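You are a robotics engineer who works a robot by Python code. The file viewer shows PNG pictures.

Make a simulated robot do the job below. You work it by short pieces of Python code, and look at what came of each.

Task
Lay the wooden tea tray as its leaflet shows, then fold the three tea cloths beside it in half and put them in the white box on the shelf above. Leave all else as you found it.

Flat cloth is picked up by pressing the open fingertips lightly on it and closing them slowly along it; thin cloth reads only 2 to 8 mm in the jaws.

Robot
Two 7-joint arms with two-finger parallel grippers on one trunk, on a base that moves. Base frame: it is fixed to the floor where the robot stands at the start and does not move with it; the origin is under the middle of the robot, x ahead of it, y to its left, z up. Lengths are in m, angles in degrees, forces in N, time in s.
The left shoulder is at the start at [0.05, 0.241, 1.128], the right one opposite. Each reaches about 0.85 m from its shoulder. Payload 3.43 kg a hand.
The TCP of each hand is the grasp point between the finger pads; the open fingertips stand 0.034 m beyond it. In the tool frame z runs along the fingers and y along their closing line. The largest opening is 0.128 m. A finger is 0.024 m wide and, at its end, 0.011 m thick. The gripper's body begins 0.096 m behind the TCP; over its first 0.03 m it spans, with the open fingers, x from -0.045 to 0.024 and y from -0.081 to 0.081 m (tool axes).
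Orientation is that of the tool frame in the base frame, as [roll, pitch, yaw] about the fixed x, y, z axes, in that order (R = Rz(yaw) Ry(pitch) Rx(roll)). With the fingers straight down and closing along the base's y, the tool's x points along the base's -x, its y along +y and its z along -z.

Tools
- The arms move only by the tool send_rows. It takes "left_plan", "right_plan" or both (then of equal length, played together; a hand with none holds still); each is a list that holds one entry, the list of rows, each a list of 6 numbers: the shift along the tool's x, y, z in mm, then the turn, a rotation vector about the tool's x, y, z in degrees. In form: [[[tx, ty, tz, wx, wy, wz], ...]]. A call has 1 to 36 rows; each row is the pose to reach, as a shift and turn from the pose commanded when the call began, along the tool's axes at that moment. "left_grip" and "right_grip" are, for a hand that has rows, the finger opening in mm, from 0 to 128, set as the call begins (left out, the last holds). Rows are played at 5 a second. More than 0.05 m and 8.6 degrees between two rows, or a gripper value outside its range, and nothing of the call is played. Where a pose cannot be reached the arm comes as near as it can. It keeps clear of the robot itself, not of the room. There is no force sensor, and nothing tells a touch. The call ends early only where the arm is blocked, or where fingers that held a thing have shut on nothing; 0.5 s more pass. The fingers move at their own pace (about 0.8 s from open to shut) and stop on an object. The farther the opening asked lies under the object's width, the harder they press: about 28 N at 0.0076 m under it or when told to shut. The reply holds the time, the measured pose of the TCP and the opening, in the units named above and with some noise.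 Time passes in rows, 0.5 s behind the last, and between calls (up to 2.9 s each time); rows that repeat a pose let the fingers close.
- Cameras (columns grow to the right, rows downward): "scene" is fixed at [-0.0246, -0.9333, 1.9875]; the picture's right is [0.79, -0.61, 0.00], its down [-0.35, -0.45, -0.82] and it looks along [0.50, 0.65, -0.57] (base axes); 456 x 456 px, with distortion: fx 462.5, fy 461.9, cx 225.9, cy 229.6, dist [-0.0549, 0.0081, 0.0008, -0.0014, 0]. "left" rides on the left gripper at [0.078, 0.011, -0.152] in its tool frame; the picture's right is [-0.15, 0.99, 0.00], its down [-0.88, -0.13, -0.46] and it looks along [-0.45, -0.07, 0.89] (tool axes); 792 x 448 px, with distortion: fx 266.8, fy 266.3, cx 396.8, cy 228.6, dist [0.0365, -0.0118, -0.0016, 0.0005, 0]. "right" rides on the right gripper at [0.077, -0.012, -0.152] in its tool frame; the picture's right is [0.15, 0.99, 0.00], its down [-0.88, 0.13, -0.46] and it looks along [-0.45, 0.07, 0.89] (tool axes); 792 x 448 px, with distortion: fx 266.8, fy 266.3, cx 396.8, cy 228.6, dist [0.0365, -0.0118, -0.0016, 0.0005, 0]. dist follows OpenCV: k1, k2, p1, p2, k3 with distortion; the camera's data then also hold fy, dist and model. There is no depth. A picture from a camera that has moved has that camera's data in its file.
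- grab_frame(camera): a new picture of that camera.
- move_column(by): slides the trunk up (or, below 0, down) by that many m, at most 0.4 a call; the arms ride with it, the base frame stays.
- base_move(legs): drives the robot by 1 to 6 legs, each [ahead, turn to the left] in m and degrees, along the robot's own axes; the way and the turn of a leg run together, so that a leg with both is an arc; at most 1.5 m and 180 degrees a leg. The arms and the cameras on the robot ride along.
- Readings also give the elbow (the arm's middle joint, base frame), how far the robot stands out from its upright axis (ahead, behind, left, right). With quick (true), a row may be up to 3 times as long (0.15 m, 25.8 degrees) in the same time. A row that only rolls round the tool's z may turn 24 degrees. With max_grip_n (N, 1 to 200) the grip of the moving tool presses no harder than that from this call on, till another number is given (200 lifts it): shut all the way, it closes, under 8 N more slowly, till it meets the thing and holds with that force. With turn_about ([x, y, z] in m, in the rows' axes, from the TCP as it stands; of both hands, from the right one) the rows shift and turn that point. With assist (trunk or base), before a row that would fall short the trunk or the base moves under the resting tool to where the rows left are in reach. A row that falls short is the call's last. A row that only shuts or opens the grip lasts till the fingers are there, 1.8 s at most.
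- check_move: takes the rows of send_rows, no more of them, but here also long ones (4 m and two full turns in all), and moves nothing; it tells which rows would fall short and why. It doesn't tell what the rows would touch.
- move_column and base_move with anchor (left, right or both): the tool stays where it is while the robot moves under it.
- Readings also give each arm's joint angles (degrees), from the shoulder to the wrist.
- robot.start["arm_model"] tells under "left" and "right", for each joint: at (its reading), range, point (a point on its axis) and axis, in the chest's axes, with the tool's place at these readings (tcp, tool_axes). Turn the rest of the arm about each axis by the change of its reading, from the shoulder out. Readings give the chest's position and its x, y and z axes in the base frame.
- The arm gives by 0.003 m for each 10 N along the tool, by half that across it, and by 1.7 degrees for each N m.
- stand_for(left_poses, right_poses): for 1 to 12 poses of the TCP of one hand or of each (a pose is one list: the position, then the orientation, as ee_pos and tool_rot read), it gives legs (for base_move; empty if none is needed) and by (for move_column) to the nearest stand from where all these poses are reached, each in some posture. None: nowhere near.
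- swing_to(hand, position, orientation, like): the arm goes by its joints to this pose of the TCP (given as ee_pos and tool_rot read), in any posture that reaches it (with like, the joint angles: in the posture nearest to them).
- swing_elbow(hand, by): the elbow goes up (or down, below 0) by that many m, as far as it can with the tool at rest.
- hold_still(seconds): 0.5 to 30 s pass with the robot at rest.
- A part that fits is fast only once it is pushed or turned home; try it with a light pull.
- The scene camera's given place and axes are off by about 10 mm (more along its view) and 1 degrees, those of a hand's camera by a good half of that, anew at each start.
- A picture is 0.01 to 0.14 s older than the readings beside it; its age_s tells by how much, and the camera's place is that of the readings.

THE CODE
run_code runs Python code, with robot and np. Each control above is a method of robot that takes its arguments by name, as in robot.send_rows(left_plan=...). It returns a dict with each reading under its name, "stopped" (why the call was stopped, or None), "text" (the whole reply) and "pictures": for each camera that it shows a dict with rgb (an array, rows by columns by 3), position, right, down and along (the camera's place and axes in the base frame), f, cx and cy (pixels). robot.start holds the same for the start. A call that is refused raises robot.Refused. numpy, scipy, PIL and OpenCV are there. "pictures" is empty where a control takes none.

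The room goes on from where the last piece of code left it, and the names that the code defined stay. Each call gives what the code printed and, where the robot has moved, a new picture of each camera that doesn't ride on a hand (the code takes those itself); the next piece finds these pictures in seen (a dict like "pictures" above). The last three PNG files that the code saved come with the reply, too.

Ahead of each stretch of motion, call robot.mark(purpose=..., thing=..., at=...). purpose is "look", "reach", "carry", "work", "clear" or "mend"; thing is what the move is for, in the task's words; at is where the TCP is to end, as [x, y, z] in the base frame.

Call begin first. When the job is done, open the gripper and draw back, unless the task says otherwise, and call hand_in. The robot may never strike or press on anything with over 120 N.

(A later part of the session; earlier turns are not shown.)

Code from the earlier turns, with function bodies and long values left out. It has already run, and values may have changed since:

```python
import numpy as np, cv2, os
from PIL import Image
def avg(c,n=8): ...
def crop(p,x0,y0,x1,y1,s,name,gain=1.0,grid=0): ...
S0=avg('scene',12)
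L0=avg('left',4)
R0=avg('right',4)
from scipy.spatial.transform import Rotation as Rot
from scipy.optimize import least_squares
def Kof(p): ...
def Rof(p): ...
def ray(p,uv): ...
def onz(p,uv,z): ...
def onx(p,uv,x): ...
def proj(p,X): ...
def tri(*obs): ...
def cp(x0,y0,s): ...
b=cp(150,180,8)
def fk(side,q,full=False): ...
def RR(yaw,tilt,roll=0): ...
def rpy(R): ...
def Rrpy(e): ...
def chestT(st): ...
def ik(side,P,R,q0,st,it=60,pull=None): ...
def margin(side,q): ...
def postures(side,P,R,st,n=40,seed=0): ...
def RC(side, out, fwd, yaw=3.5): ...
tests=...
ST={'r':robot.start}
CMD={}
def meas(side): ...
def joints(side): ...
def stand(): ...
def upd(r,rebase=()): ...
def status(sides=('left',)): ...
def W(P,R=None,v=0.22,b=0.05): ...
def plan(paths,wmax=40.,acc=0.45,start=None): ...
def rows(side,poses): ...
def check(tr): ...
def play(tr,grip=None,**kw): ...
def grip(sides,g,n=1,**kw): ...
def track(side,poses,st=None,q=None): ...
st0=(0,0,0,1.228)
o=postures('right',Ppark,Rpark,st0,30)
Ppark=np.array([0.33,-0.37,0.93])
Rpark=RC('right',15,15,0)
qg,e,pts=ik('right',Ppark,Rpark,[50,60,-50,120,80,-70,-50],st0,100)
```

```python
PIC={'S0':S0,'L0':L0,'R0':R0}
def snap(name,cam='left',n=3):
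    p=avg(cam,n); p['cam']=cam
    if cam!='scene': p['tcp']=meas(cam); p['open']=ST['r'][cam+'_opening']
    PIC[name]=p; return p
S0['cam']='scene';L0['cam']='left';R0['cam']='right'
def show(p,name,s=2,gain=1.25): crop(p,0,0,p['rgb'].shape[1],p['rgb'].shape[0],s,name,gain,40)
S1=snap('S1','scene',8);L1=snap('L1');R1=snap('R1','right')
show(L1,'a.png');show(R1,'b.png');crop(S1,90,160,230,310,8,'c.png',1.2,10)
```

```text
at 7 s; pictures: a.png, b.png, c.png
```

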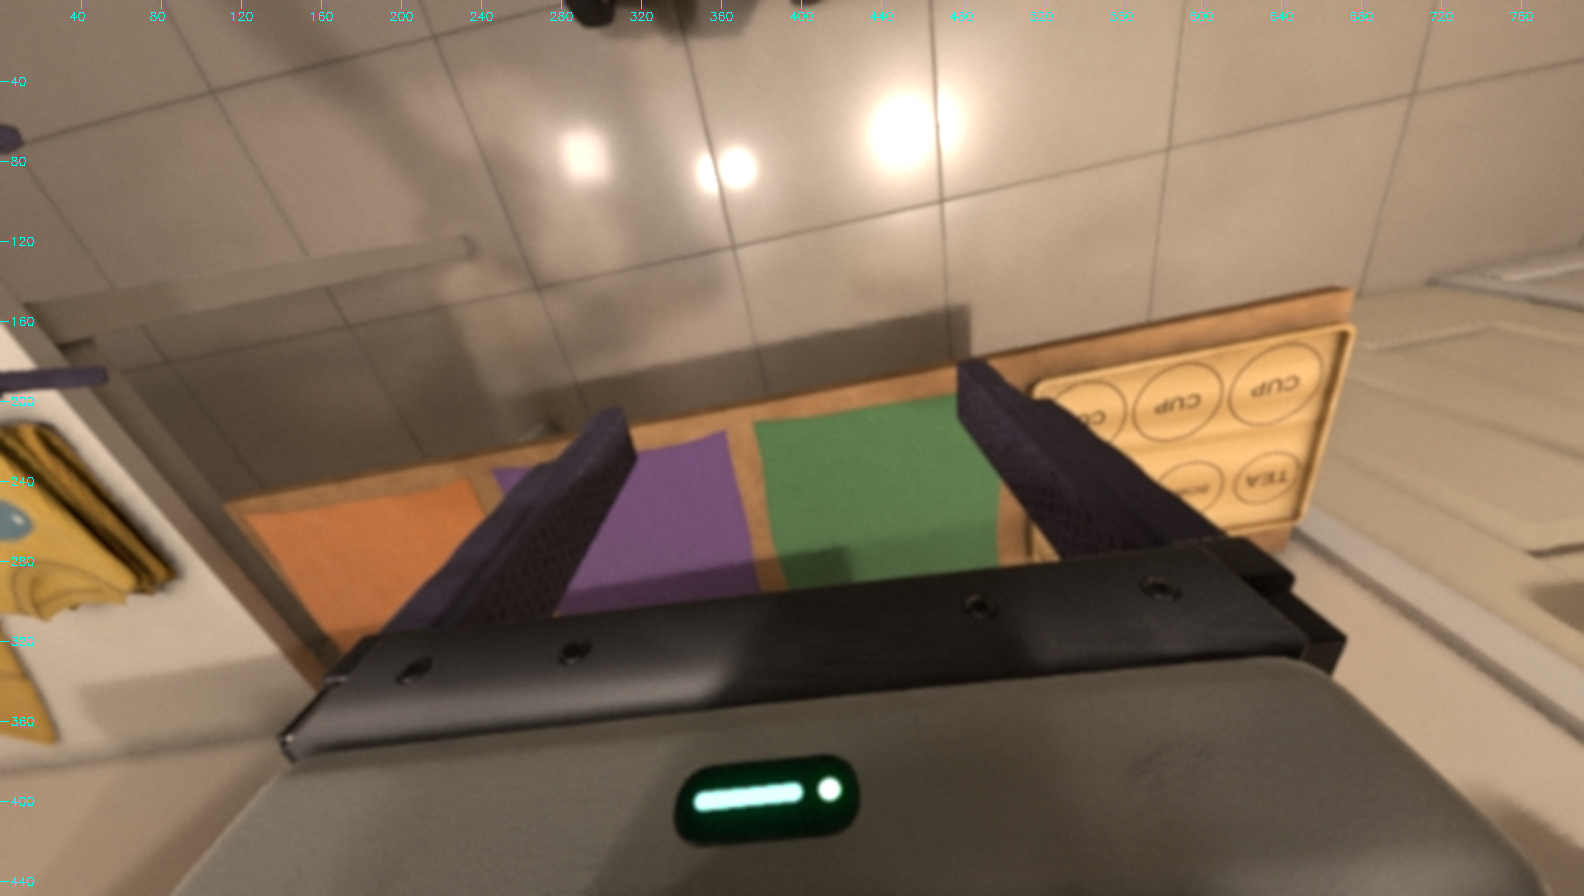

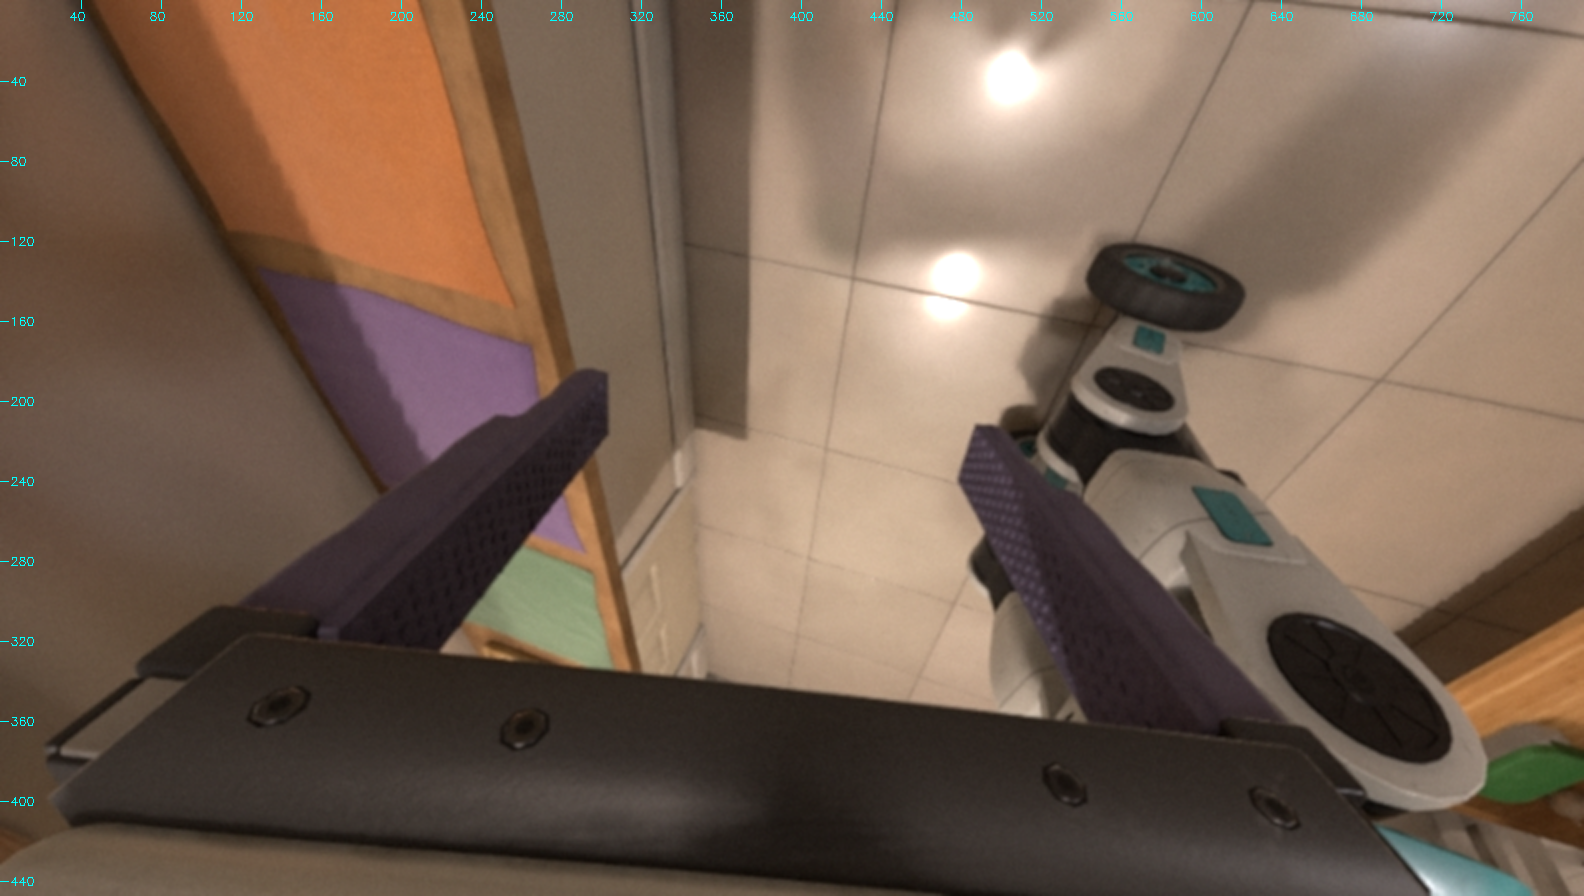

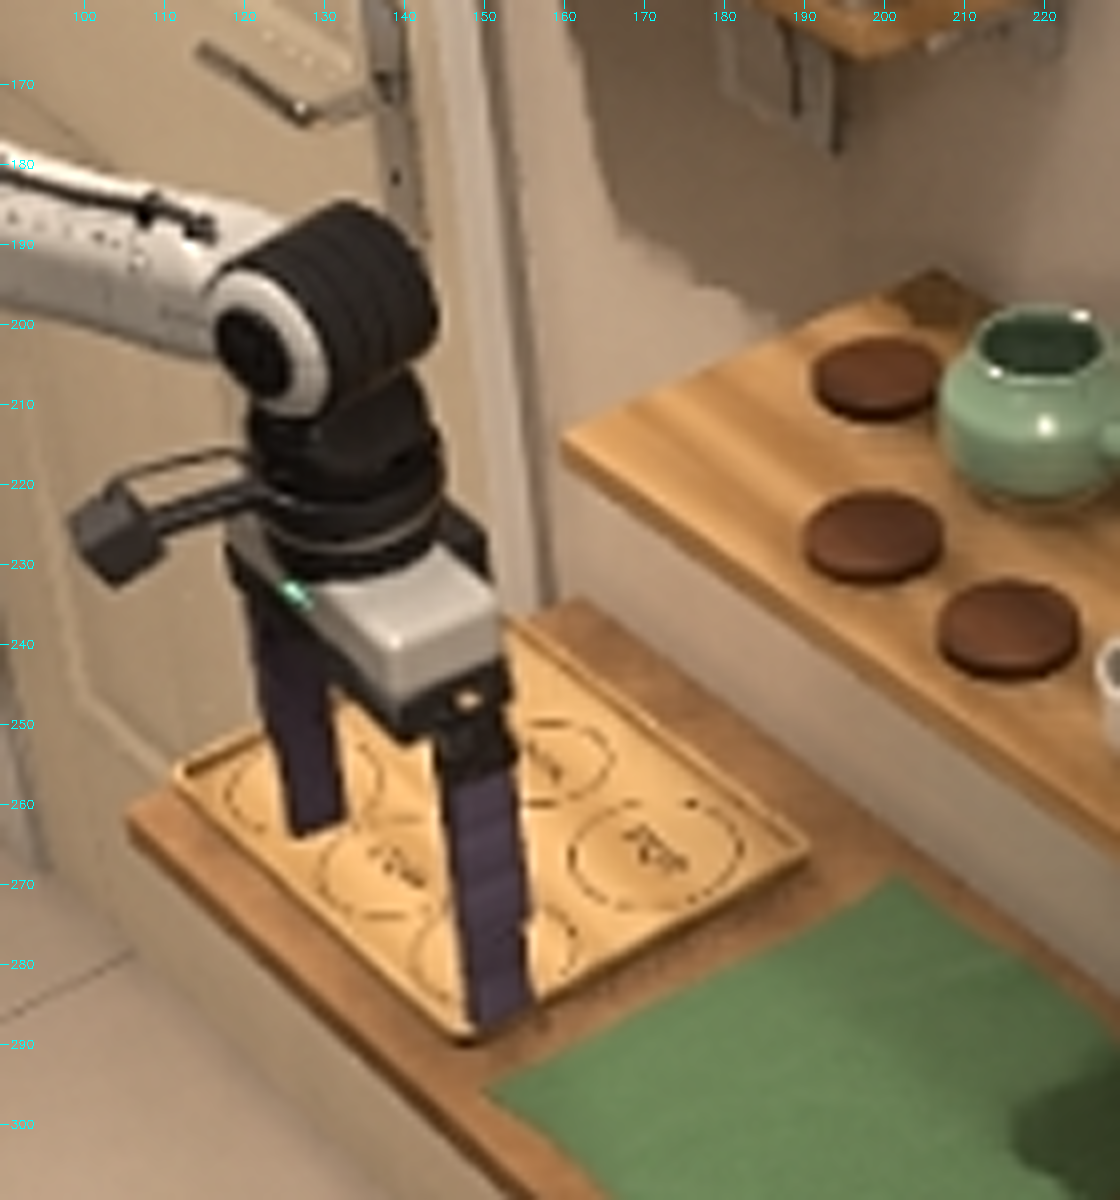

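```python
tr=plan({'left':[W((0.46,0.16,1.30),RR(30,27))]})
tk=track('left',tr['left']); print(len(tk),tk[-1][0].round(),max(t[1] for t in tk))
r=check(tr)
def legend(legs,s0=(0,0,0)):
    x,y,h=s0[0],s0[1],np.radians(s0[2])
    for d,t in legs:
        t=np.radians(t); c=d if abs(t)<1e-6 else 2*d/t*np.sin(t/2)
        x+=c*np.cos(h+t/2);y+=c*np.sin(h+t/2);h+=t
    return np.array([x,y,np.degrees(h)])
def solve_legs(goal,s0,d0=0.04,sg=1):
    f=lambda v:(legend([[sg*d0,v[0]],[v[1],0],[sg*d0,goal[2]-s0[2]-v[0]]],s0)-goal)[:2]
    a=np.degrees(np.arctan2(sg*(goal[1]-s0[1]),sg*(goal[0]-s0[0])))-s0[2]
    v=least_squares(f,[a,sg*0.1]).x
    return [[sg*d0,float(v[0])],[float(v[1]),0.],[sg*d0,float(goal[2]-s0[2]-v[0])]]
legs=solve_legs((0.2,-0.15,3),(0,0,0)); print(legs,legend(legs))
```

```text
8 [ 130.   28.  -87.   93.  100. -111.   92.] 0.00010680088297970679
check: every row is in reach
[[0.04, -43.757804620002155], [0.17626662728137082, 0.0], [0.04, 46.757804620002155]] [ 0.2  -0.15  3.  ]
at 7 s; pictures: scene
```

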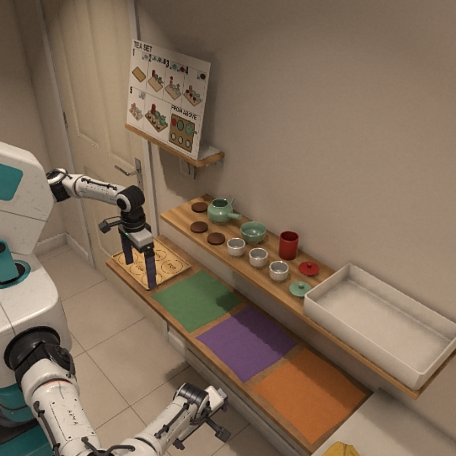

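```python
robot.mark(purpose='reach',thing='teapot',at=[0.46,0.16,1.30])
play(tr,110); status()
L2=snap('L2'); S2=snap('S2','scene',8)
show(L2,'a.png'); crop(S2,90,180,230,310,9,'c.png',1.2,10)
```

```text
t 8.8 stopped None stand [0.     0.0001 0.     1.2228]
  left [0.4597 0.1603 1.3015] err mm [-0.3  0.3  1.5] deg [-0.  -0.   0.3] open 0.11 q [138.8, 27.6, -98.7, 92.8, 106.3, -104.1, 90.6] elbow [0.239, 0.367, 1.435]
at 9 s; pictures: scene, a.png, c.png
```

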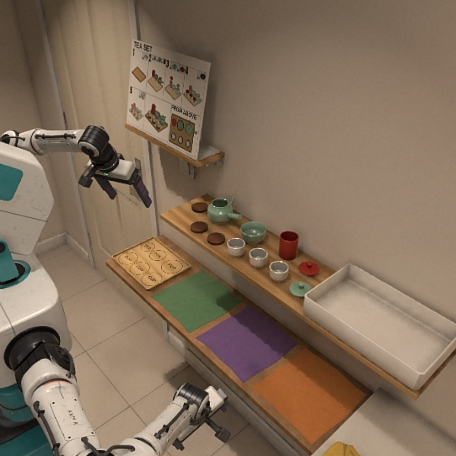

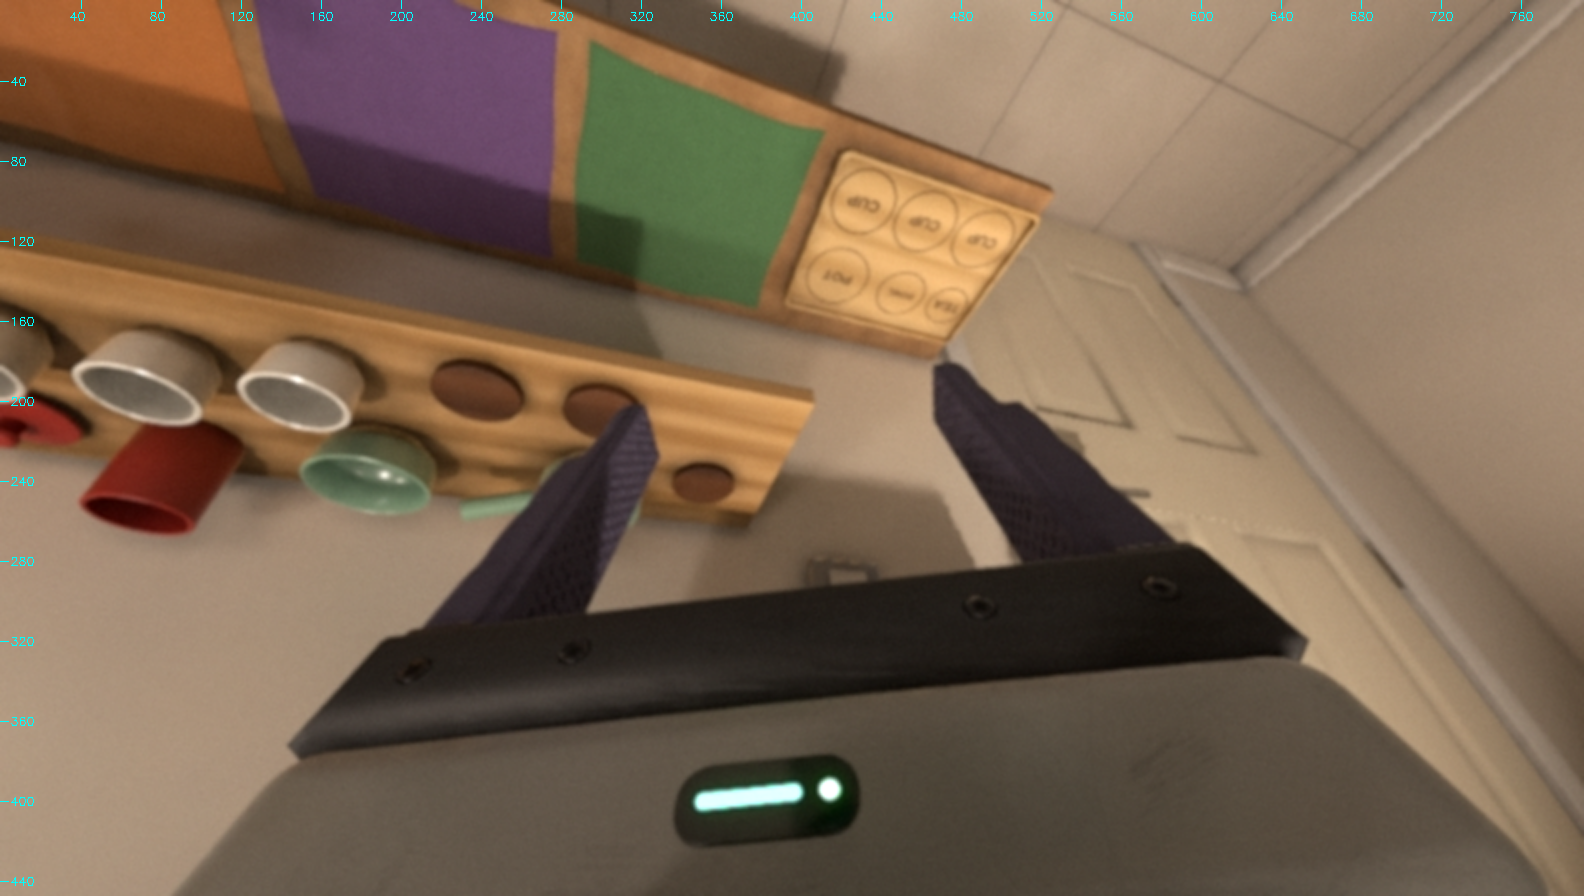

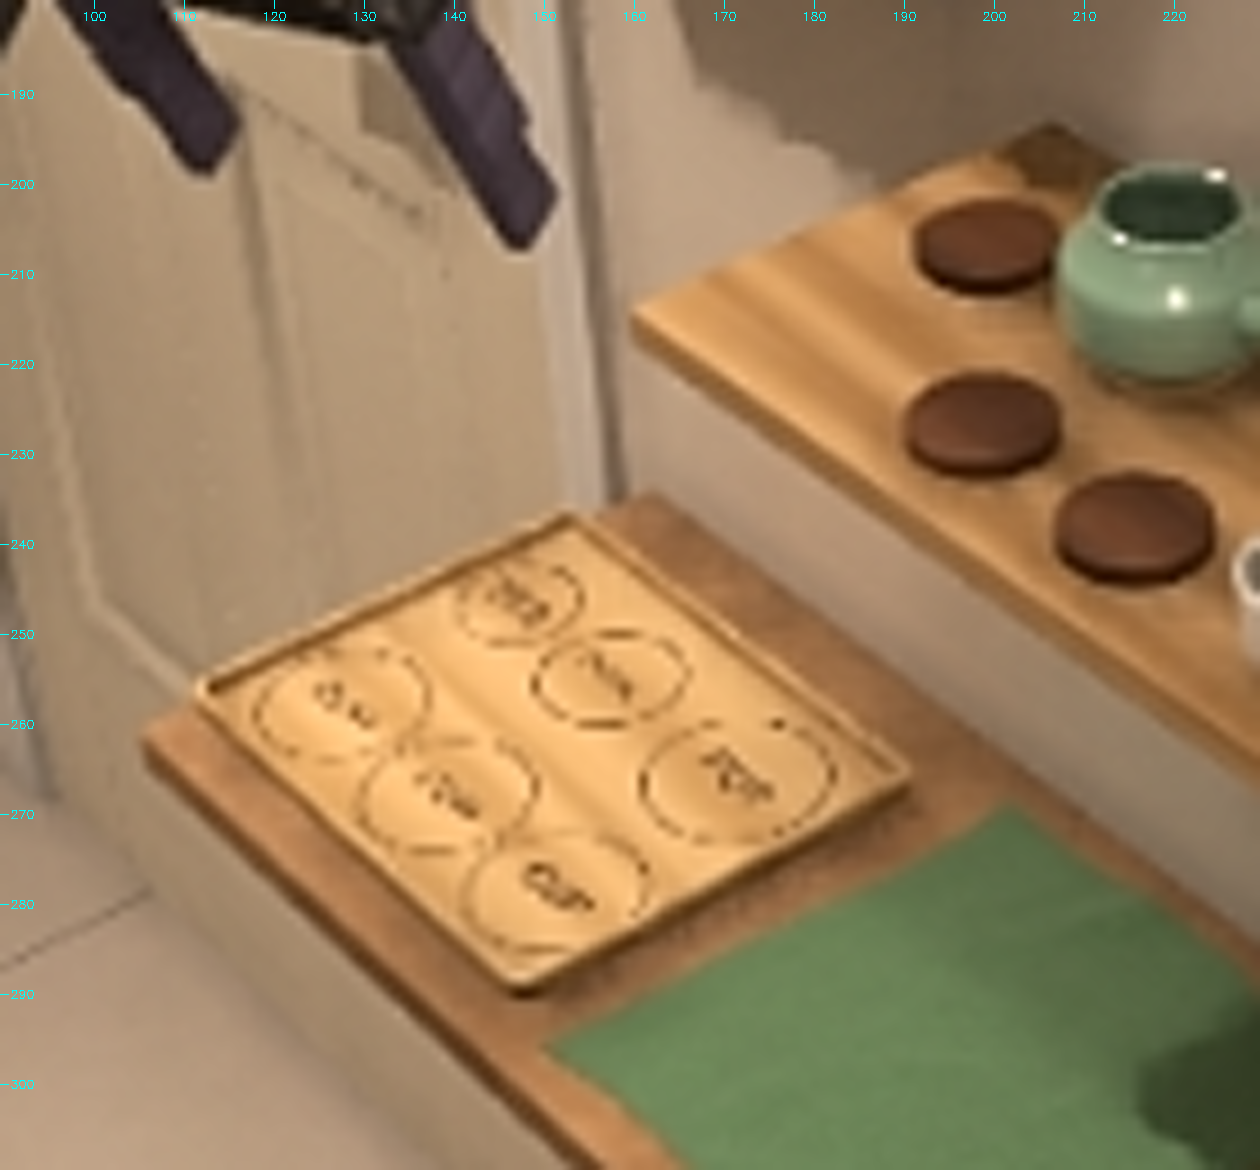

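```python
c2=cp(90,180,9)
print(tri((S2,c2(632,312)),(L2,(406.5,201))))
print(tri((S2,c2(1055,122)),(L2,(374,263))))
print('caddy',tri((S0,b(1114,449)),(L2,(68.5,256))))
print('cup1',tri((S0,b(688,503)),(L2,(146.5,199))))
print('saucers',tri((S0,b(528,465)),(L2,(238,195.5))),tri((S0,b(398,213)),(L2,(351,241.5))))
print('switch',onx(L2,(421,286),0.82),onx(S0,(186,170),0.82))
crop(L2,380,60,540,190,9,'a.png',1.2,10)
crop(L2,0,140,420,280,3.7,'b.png',1.3,20)
```

```text
(array([0.6107, 0.2527, 1.1246]), [array([-0.2,  0.5]), array([-0. ,  1.2])])
(array([0.8243, 0.2729, 1.1197]), [array([-0.1,  1. ]), array([0.4, 1.6])])
caddy (array([ 0.8021, -0.1723,  1.1877]), [array([-0.4,  1.3]), array([0.3, 2.9])])
cup1 (array([ 0.6807, -0.0713,  1.1589]), [array([-0.6,  1.3]), array([0.2, 3.6])])
saucers (array([0.674 , 0.0196, 1.129 ]), [array([-0.4,  0.9]), array([0.1, 2.2])]) (array([0.7384, 0.1989, 1.1322]), [array([-0.2,  1.1]), array([0.3, 2. ])])
switch [0.82 0.38 1.16] [0.82  0.399 1.169]
at 9 s; pictures: a.png, b.png
```

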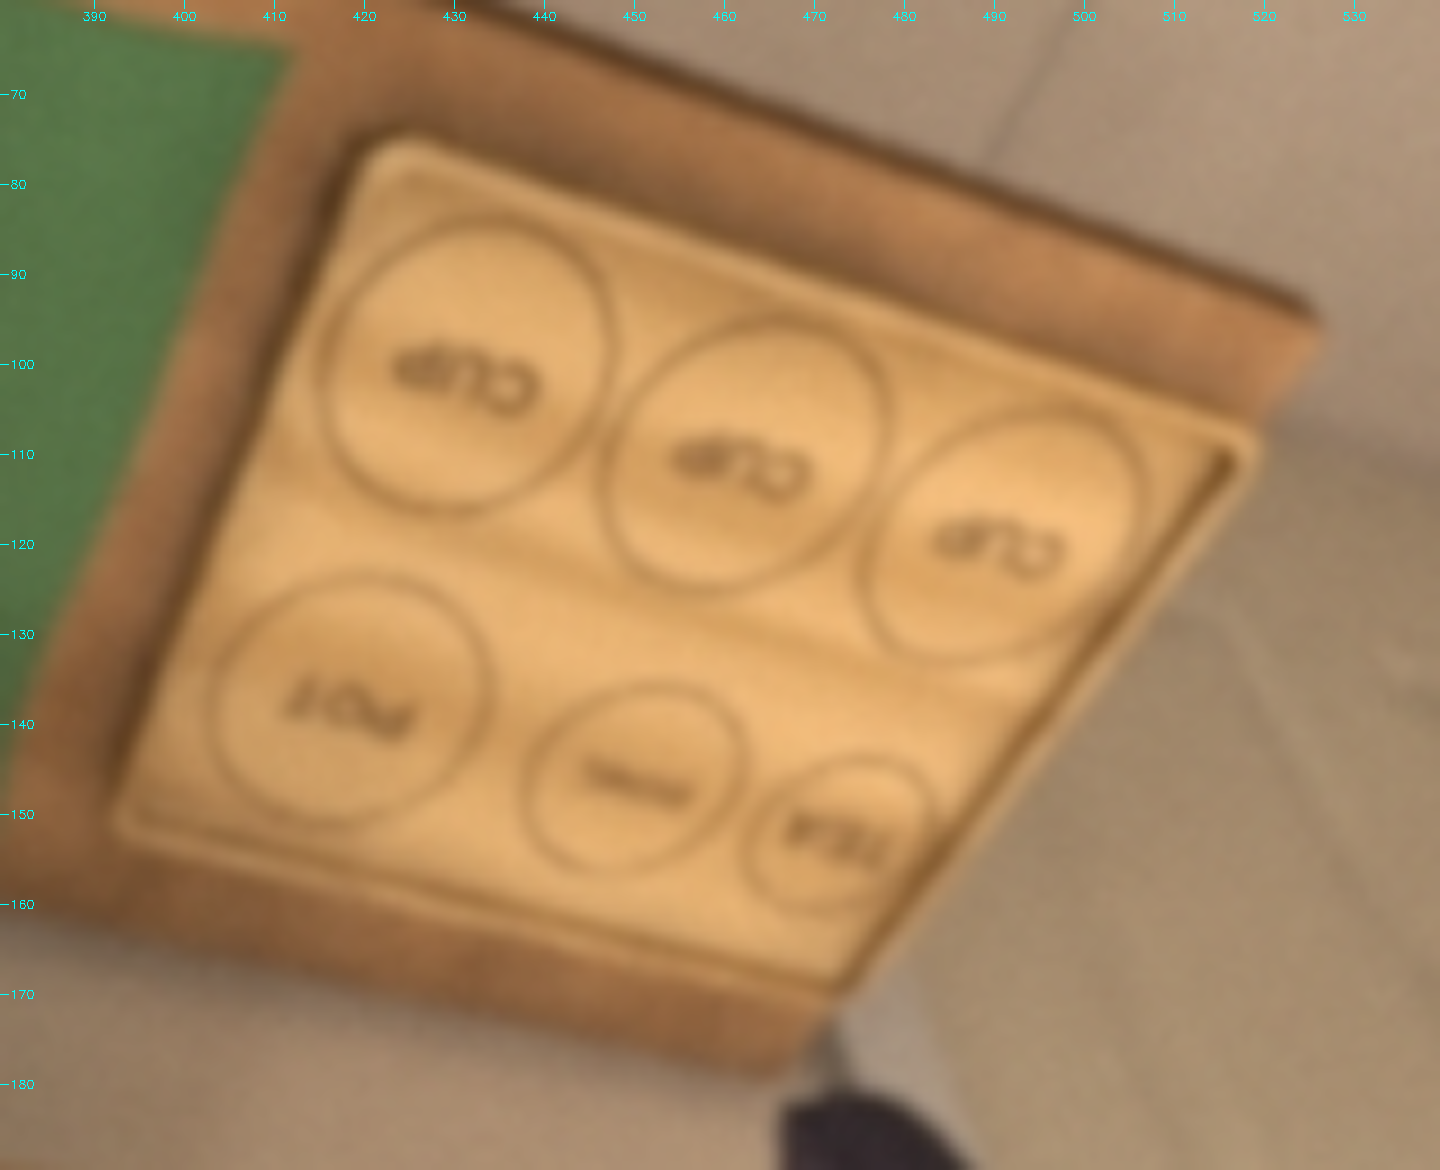

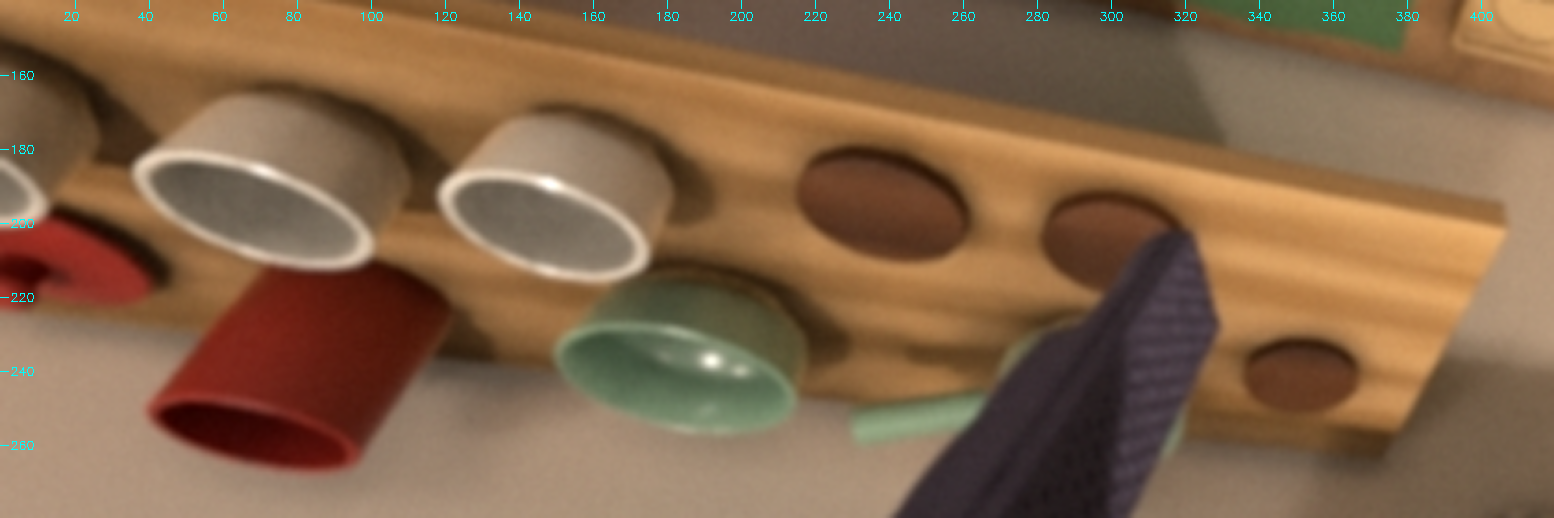

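```python
robot.mark(purpose='reach',thing='teapot',at=[0.651,0.034,1.30])
upd(robot.base_move(legs=legs),('left','right')); status(('left','right')); print(ST['r']['text'][-420:])
L3=snap('L3'); S3=snap('S3','scene',6); R3=snap('R3','right')
show(L3,'a.png'); show(S3,'b.png',3); show(R3,'c.png')
```

```text
t 14.5 stopped None stand [ 0.1997 -0.1518  1.7249  1.2229]
  left [0.6539 0.0221 1.301 ] err mm [0. 0. 0.] deg [0. 0. 0.] open 0.11 q [138.7, 27.8, -98.4, 93.1, 106.2, -104.1, 90.5] elbow [0.428, 0.224, 1.434]
  right [ 0.5407 -0.5115  0.9297] err mm [0. 0. 0.] deg [0. 0. 0.] open 0.128 q [30.7, 104.8, -54.9, 128.5, 94.5, -44.1, -68.3] elbow [0.244, -0.695, 1.283]
ght_tool_rot: [-164.6, 14.6, -84.1]
right_opening: 0.128
right_joint angles: [30.7, 104.8, -54.9, 128.5, 94.5, -44.1, -68.3]
right_elbow: [0.244, -0.695, 1.283]
trunk travel left (down, up): [-0.394, 0.007]
robot x, y, heading: [0.2022, -0.1506, 1.7]
stands out: [0.51, 0.28, 0.43, 0.61]
chest position: [0.1997, -0.1518, 1.2229]
chest axes: [[0.9995, 0.0301, 0.0001], [-0.0301, 0.9995, 0.0002], [-0.0001, -0.0002, 1.0]]
at 14 s; pictures: scene, a.png, b.png, c.png
```

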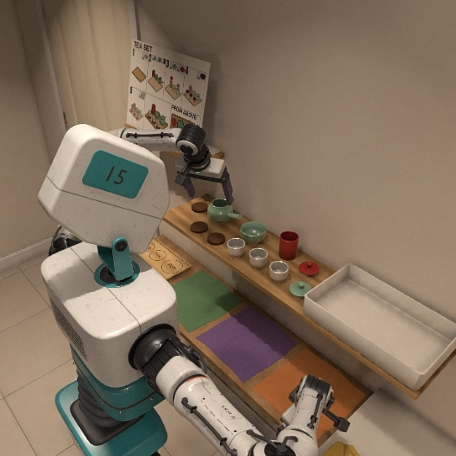

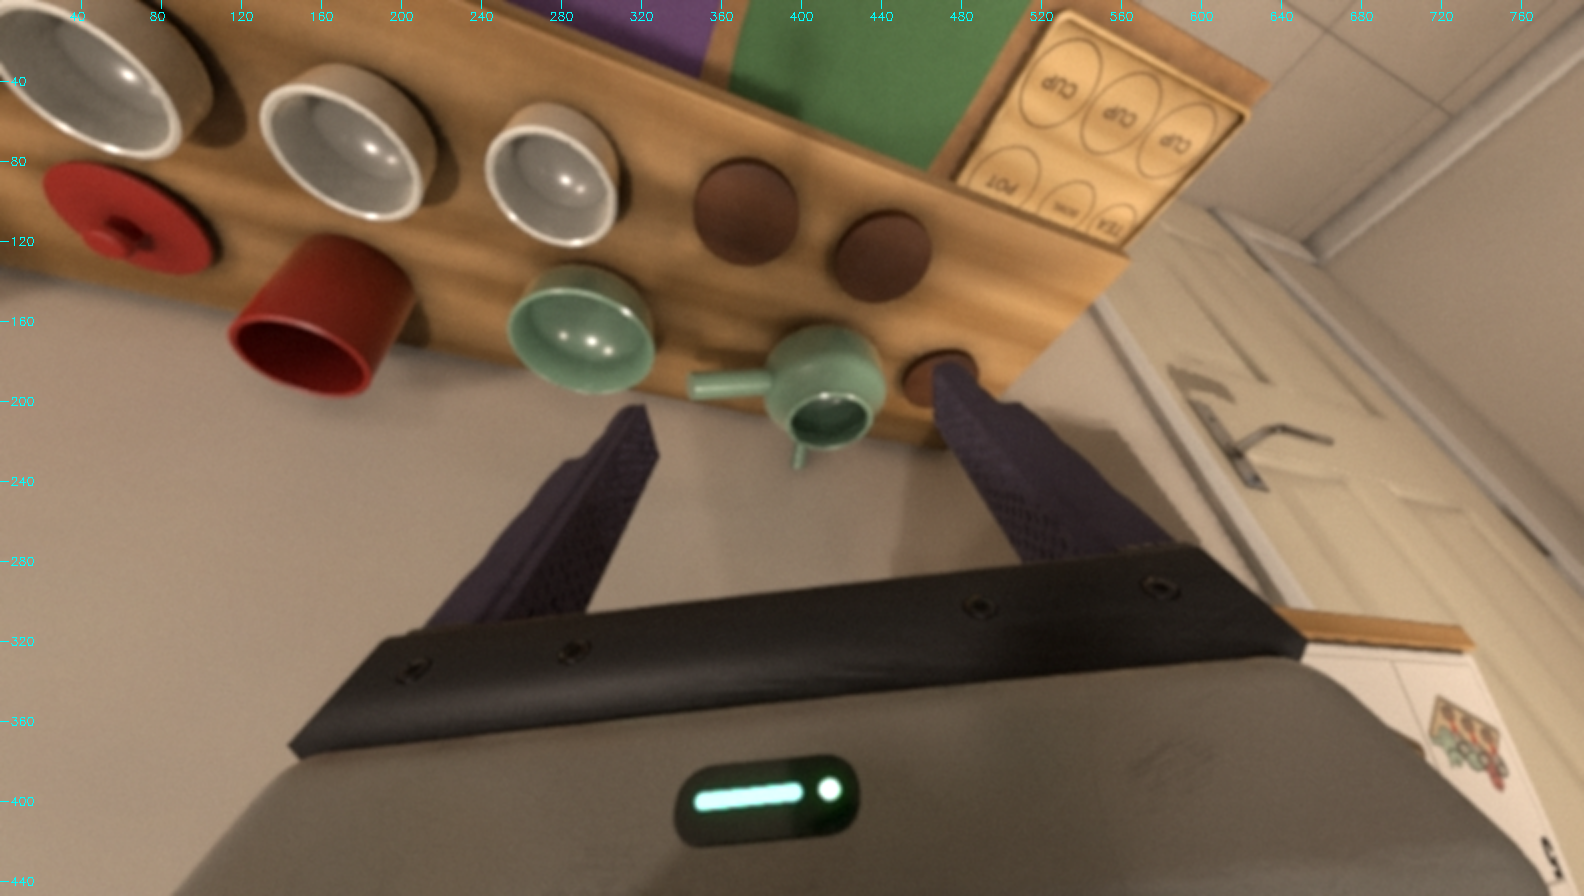

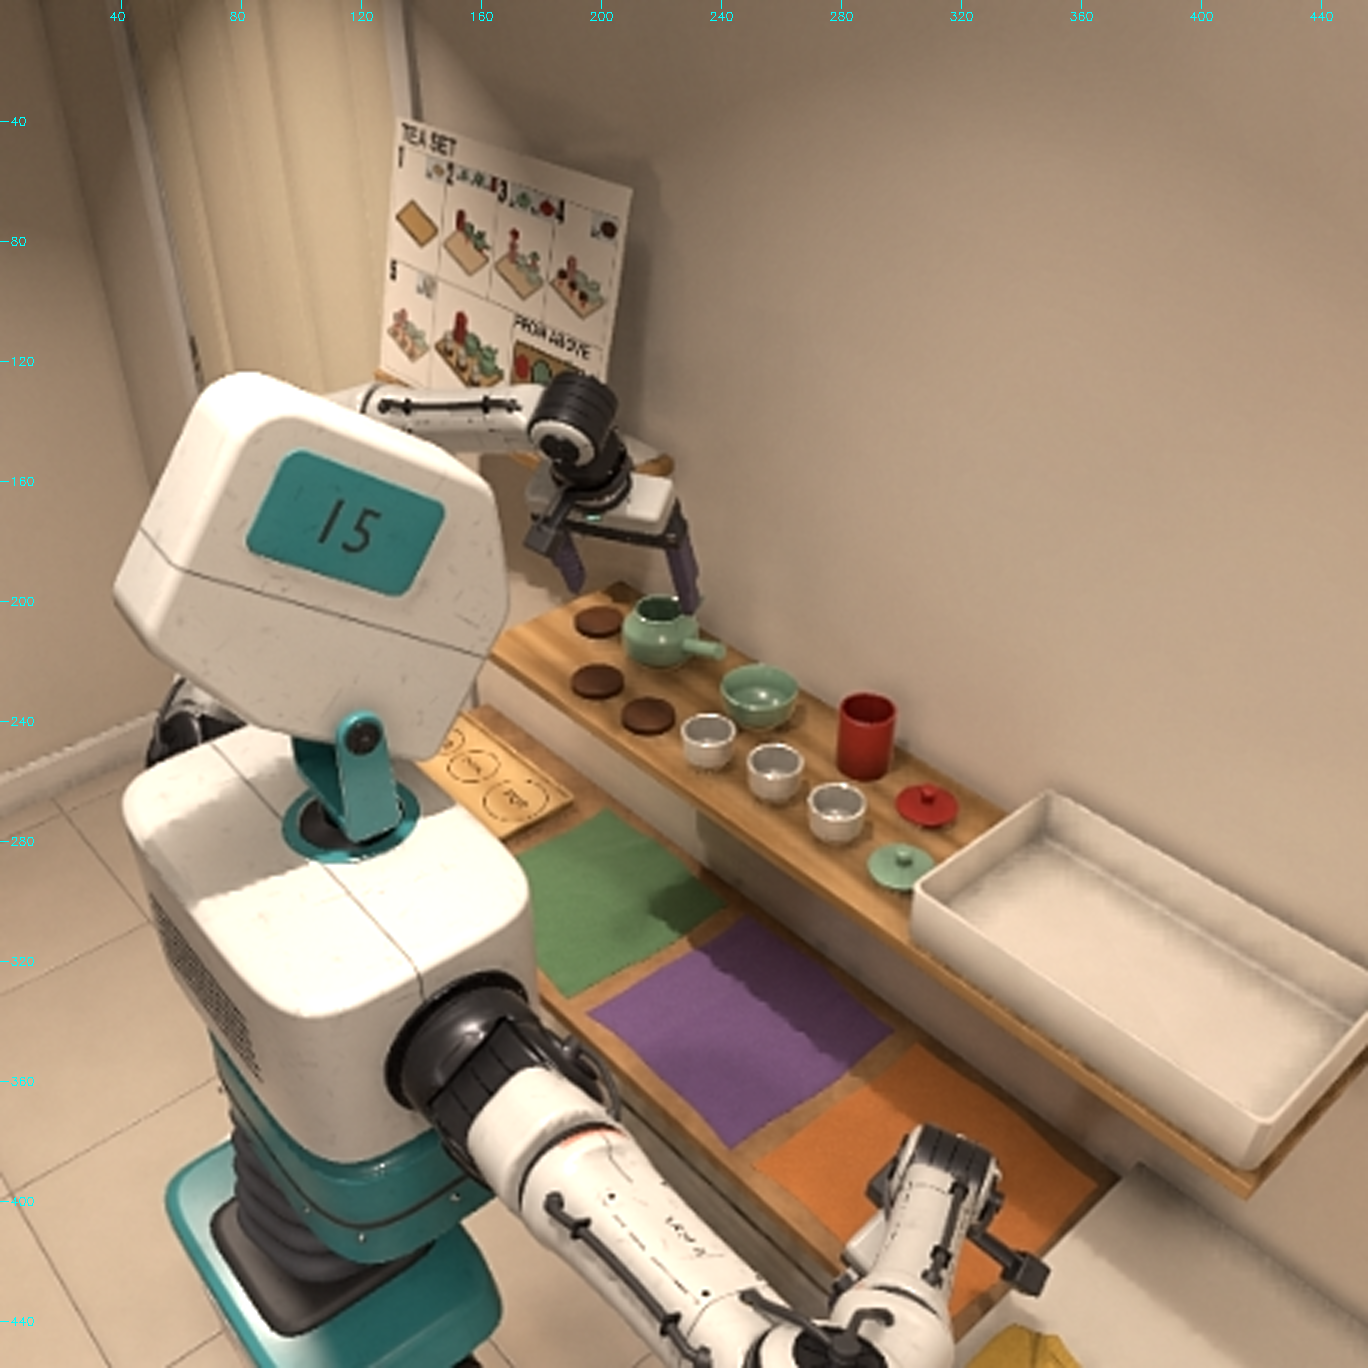

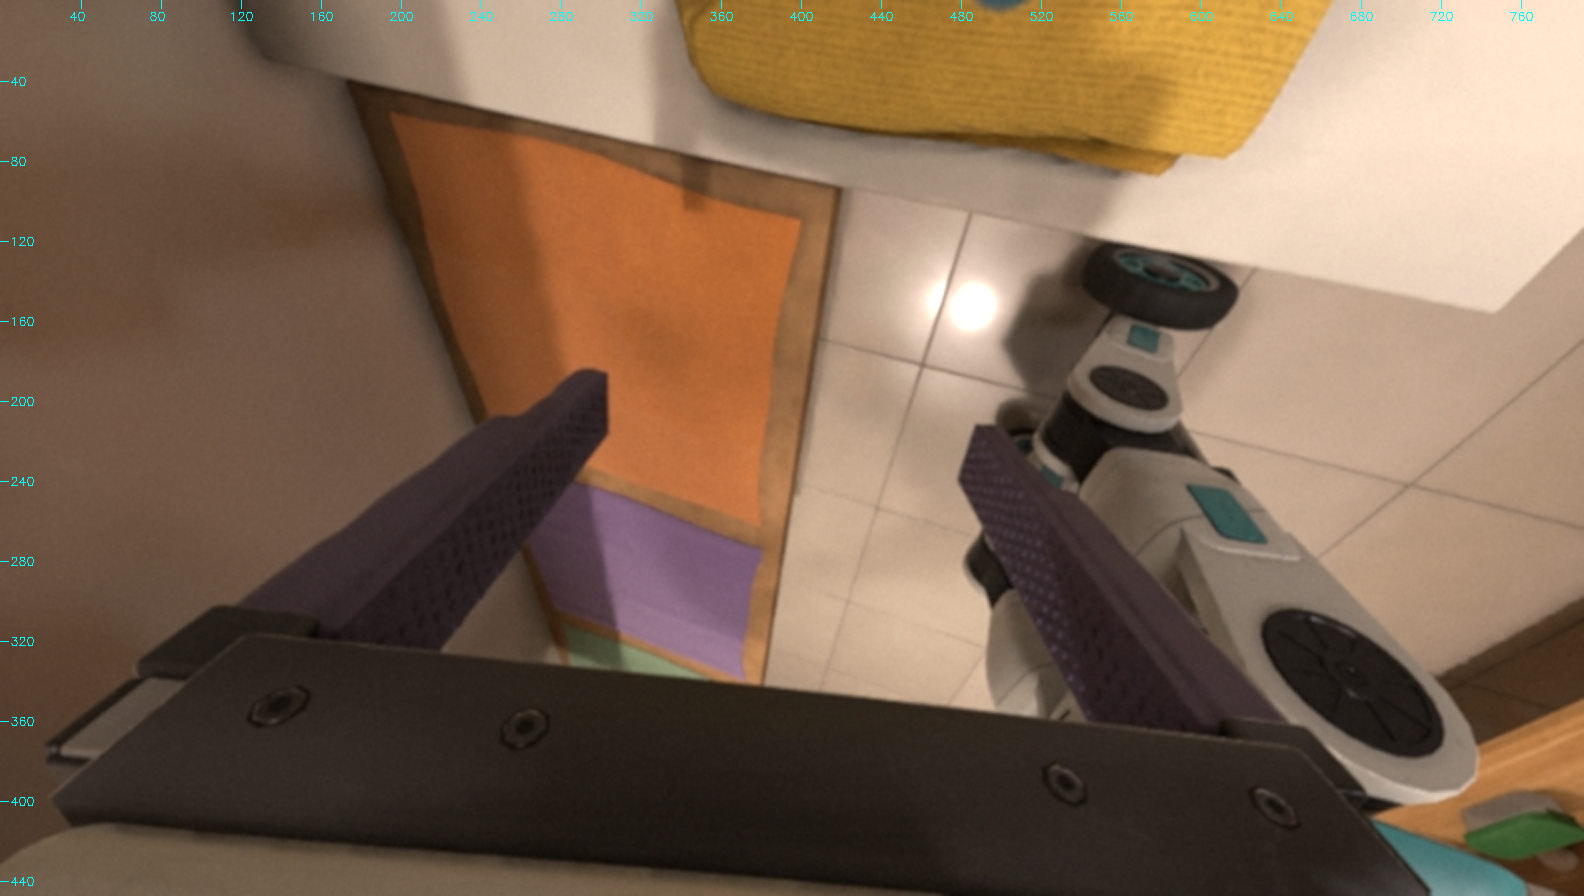

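```python
def overlay(p,x0,y0,x1,y1,s,name,curves=(),points=(),gain=1.25,grid=10,pp=None):
    crop(p,x0,y0,x1,y1,s,name,gain,grid); a=np.array(Image.open(name)); pp=pp or p
    f=lambda U:((U-[x0,y0]+.5)*s-.5)
    for C in curves:
        U=f(proj(pp,C)); cv2.polylines(a,[np.round(U*8).astype(np.int32)],False,(0,120,255),1,cv2.LINE_AA,3)
    for X in points:
        U=f(proj(pp,X))[0]; cv2.drawMarker(a,tuple(int(round(t)) for t in U),(255,0,255),cv2.MARKER_CROSS,11,1)
    Image.fromarray(a).save(name)
def tips(p):
    P,R=p['tcp']; h=p['open']/2
    return [P+R@[x,s_*(h+t),0.034] for s_ in(-1,1) for x in(-.012,.012) for t in (0,0.011)]
overlay(L3,300,140,520,260,7,'a.png',points=tips(L3),gain=1.6)
crop(L3,230,40,480,210,6,'b.png',1.3,10)
crop(L3,470,0,660,150,8,'c.png',1.2,10)
```

```text
at 14 s; pictures: a.png, b.png, c.png
```

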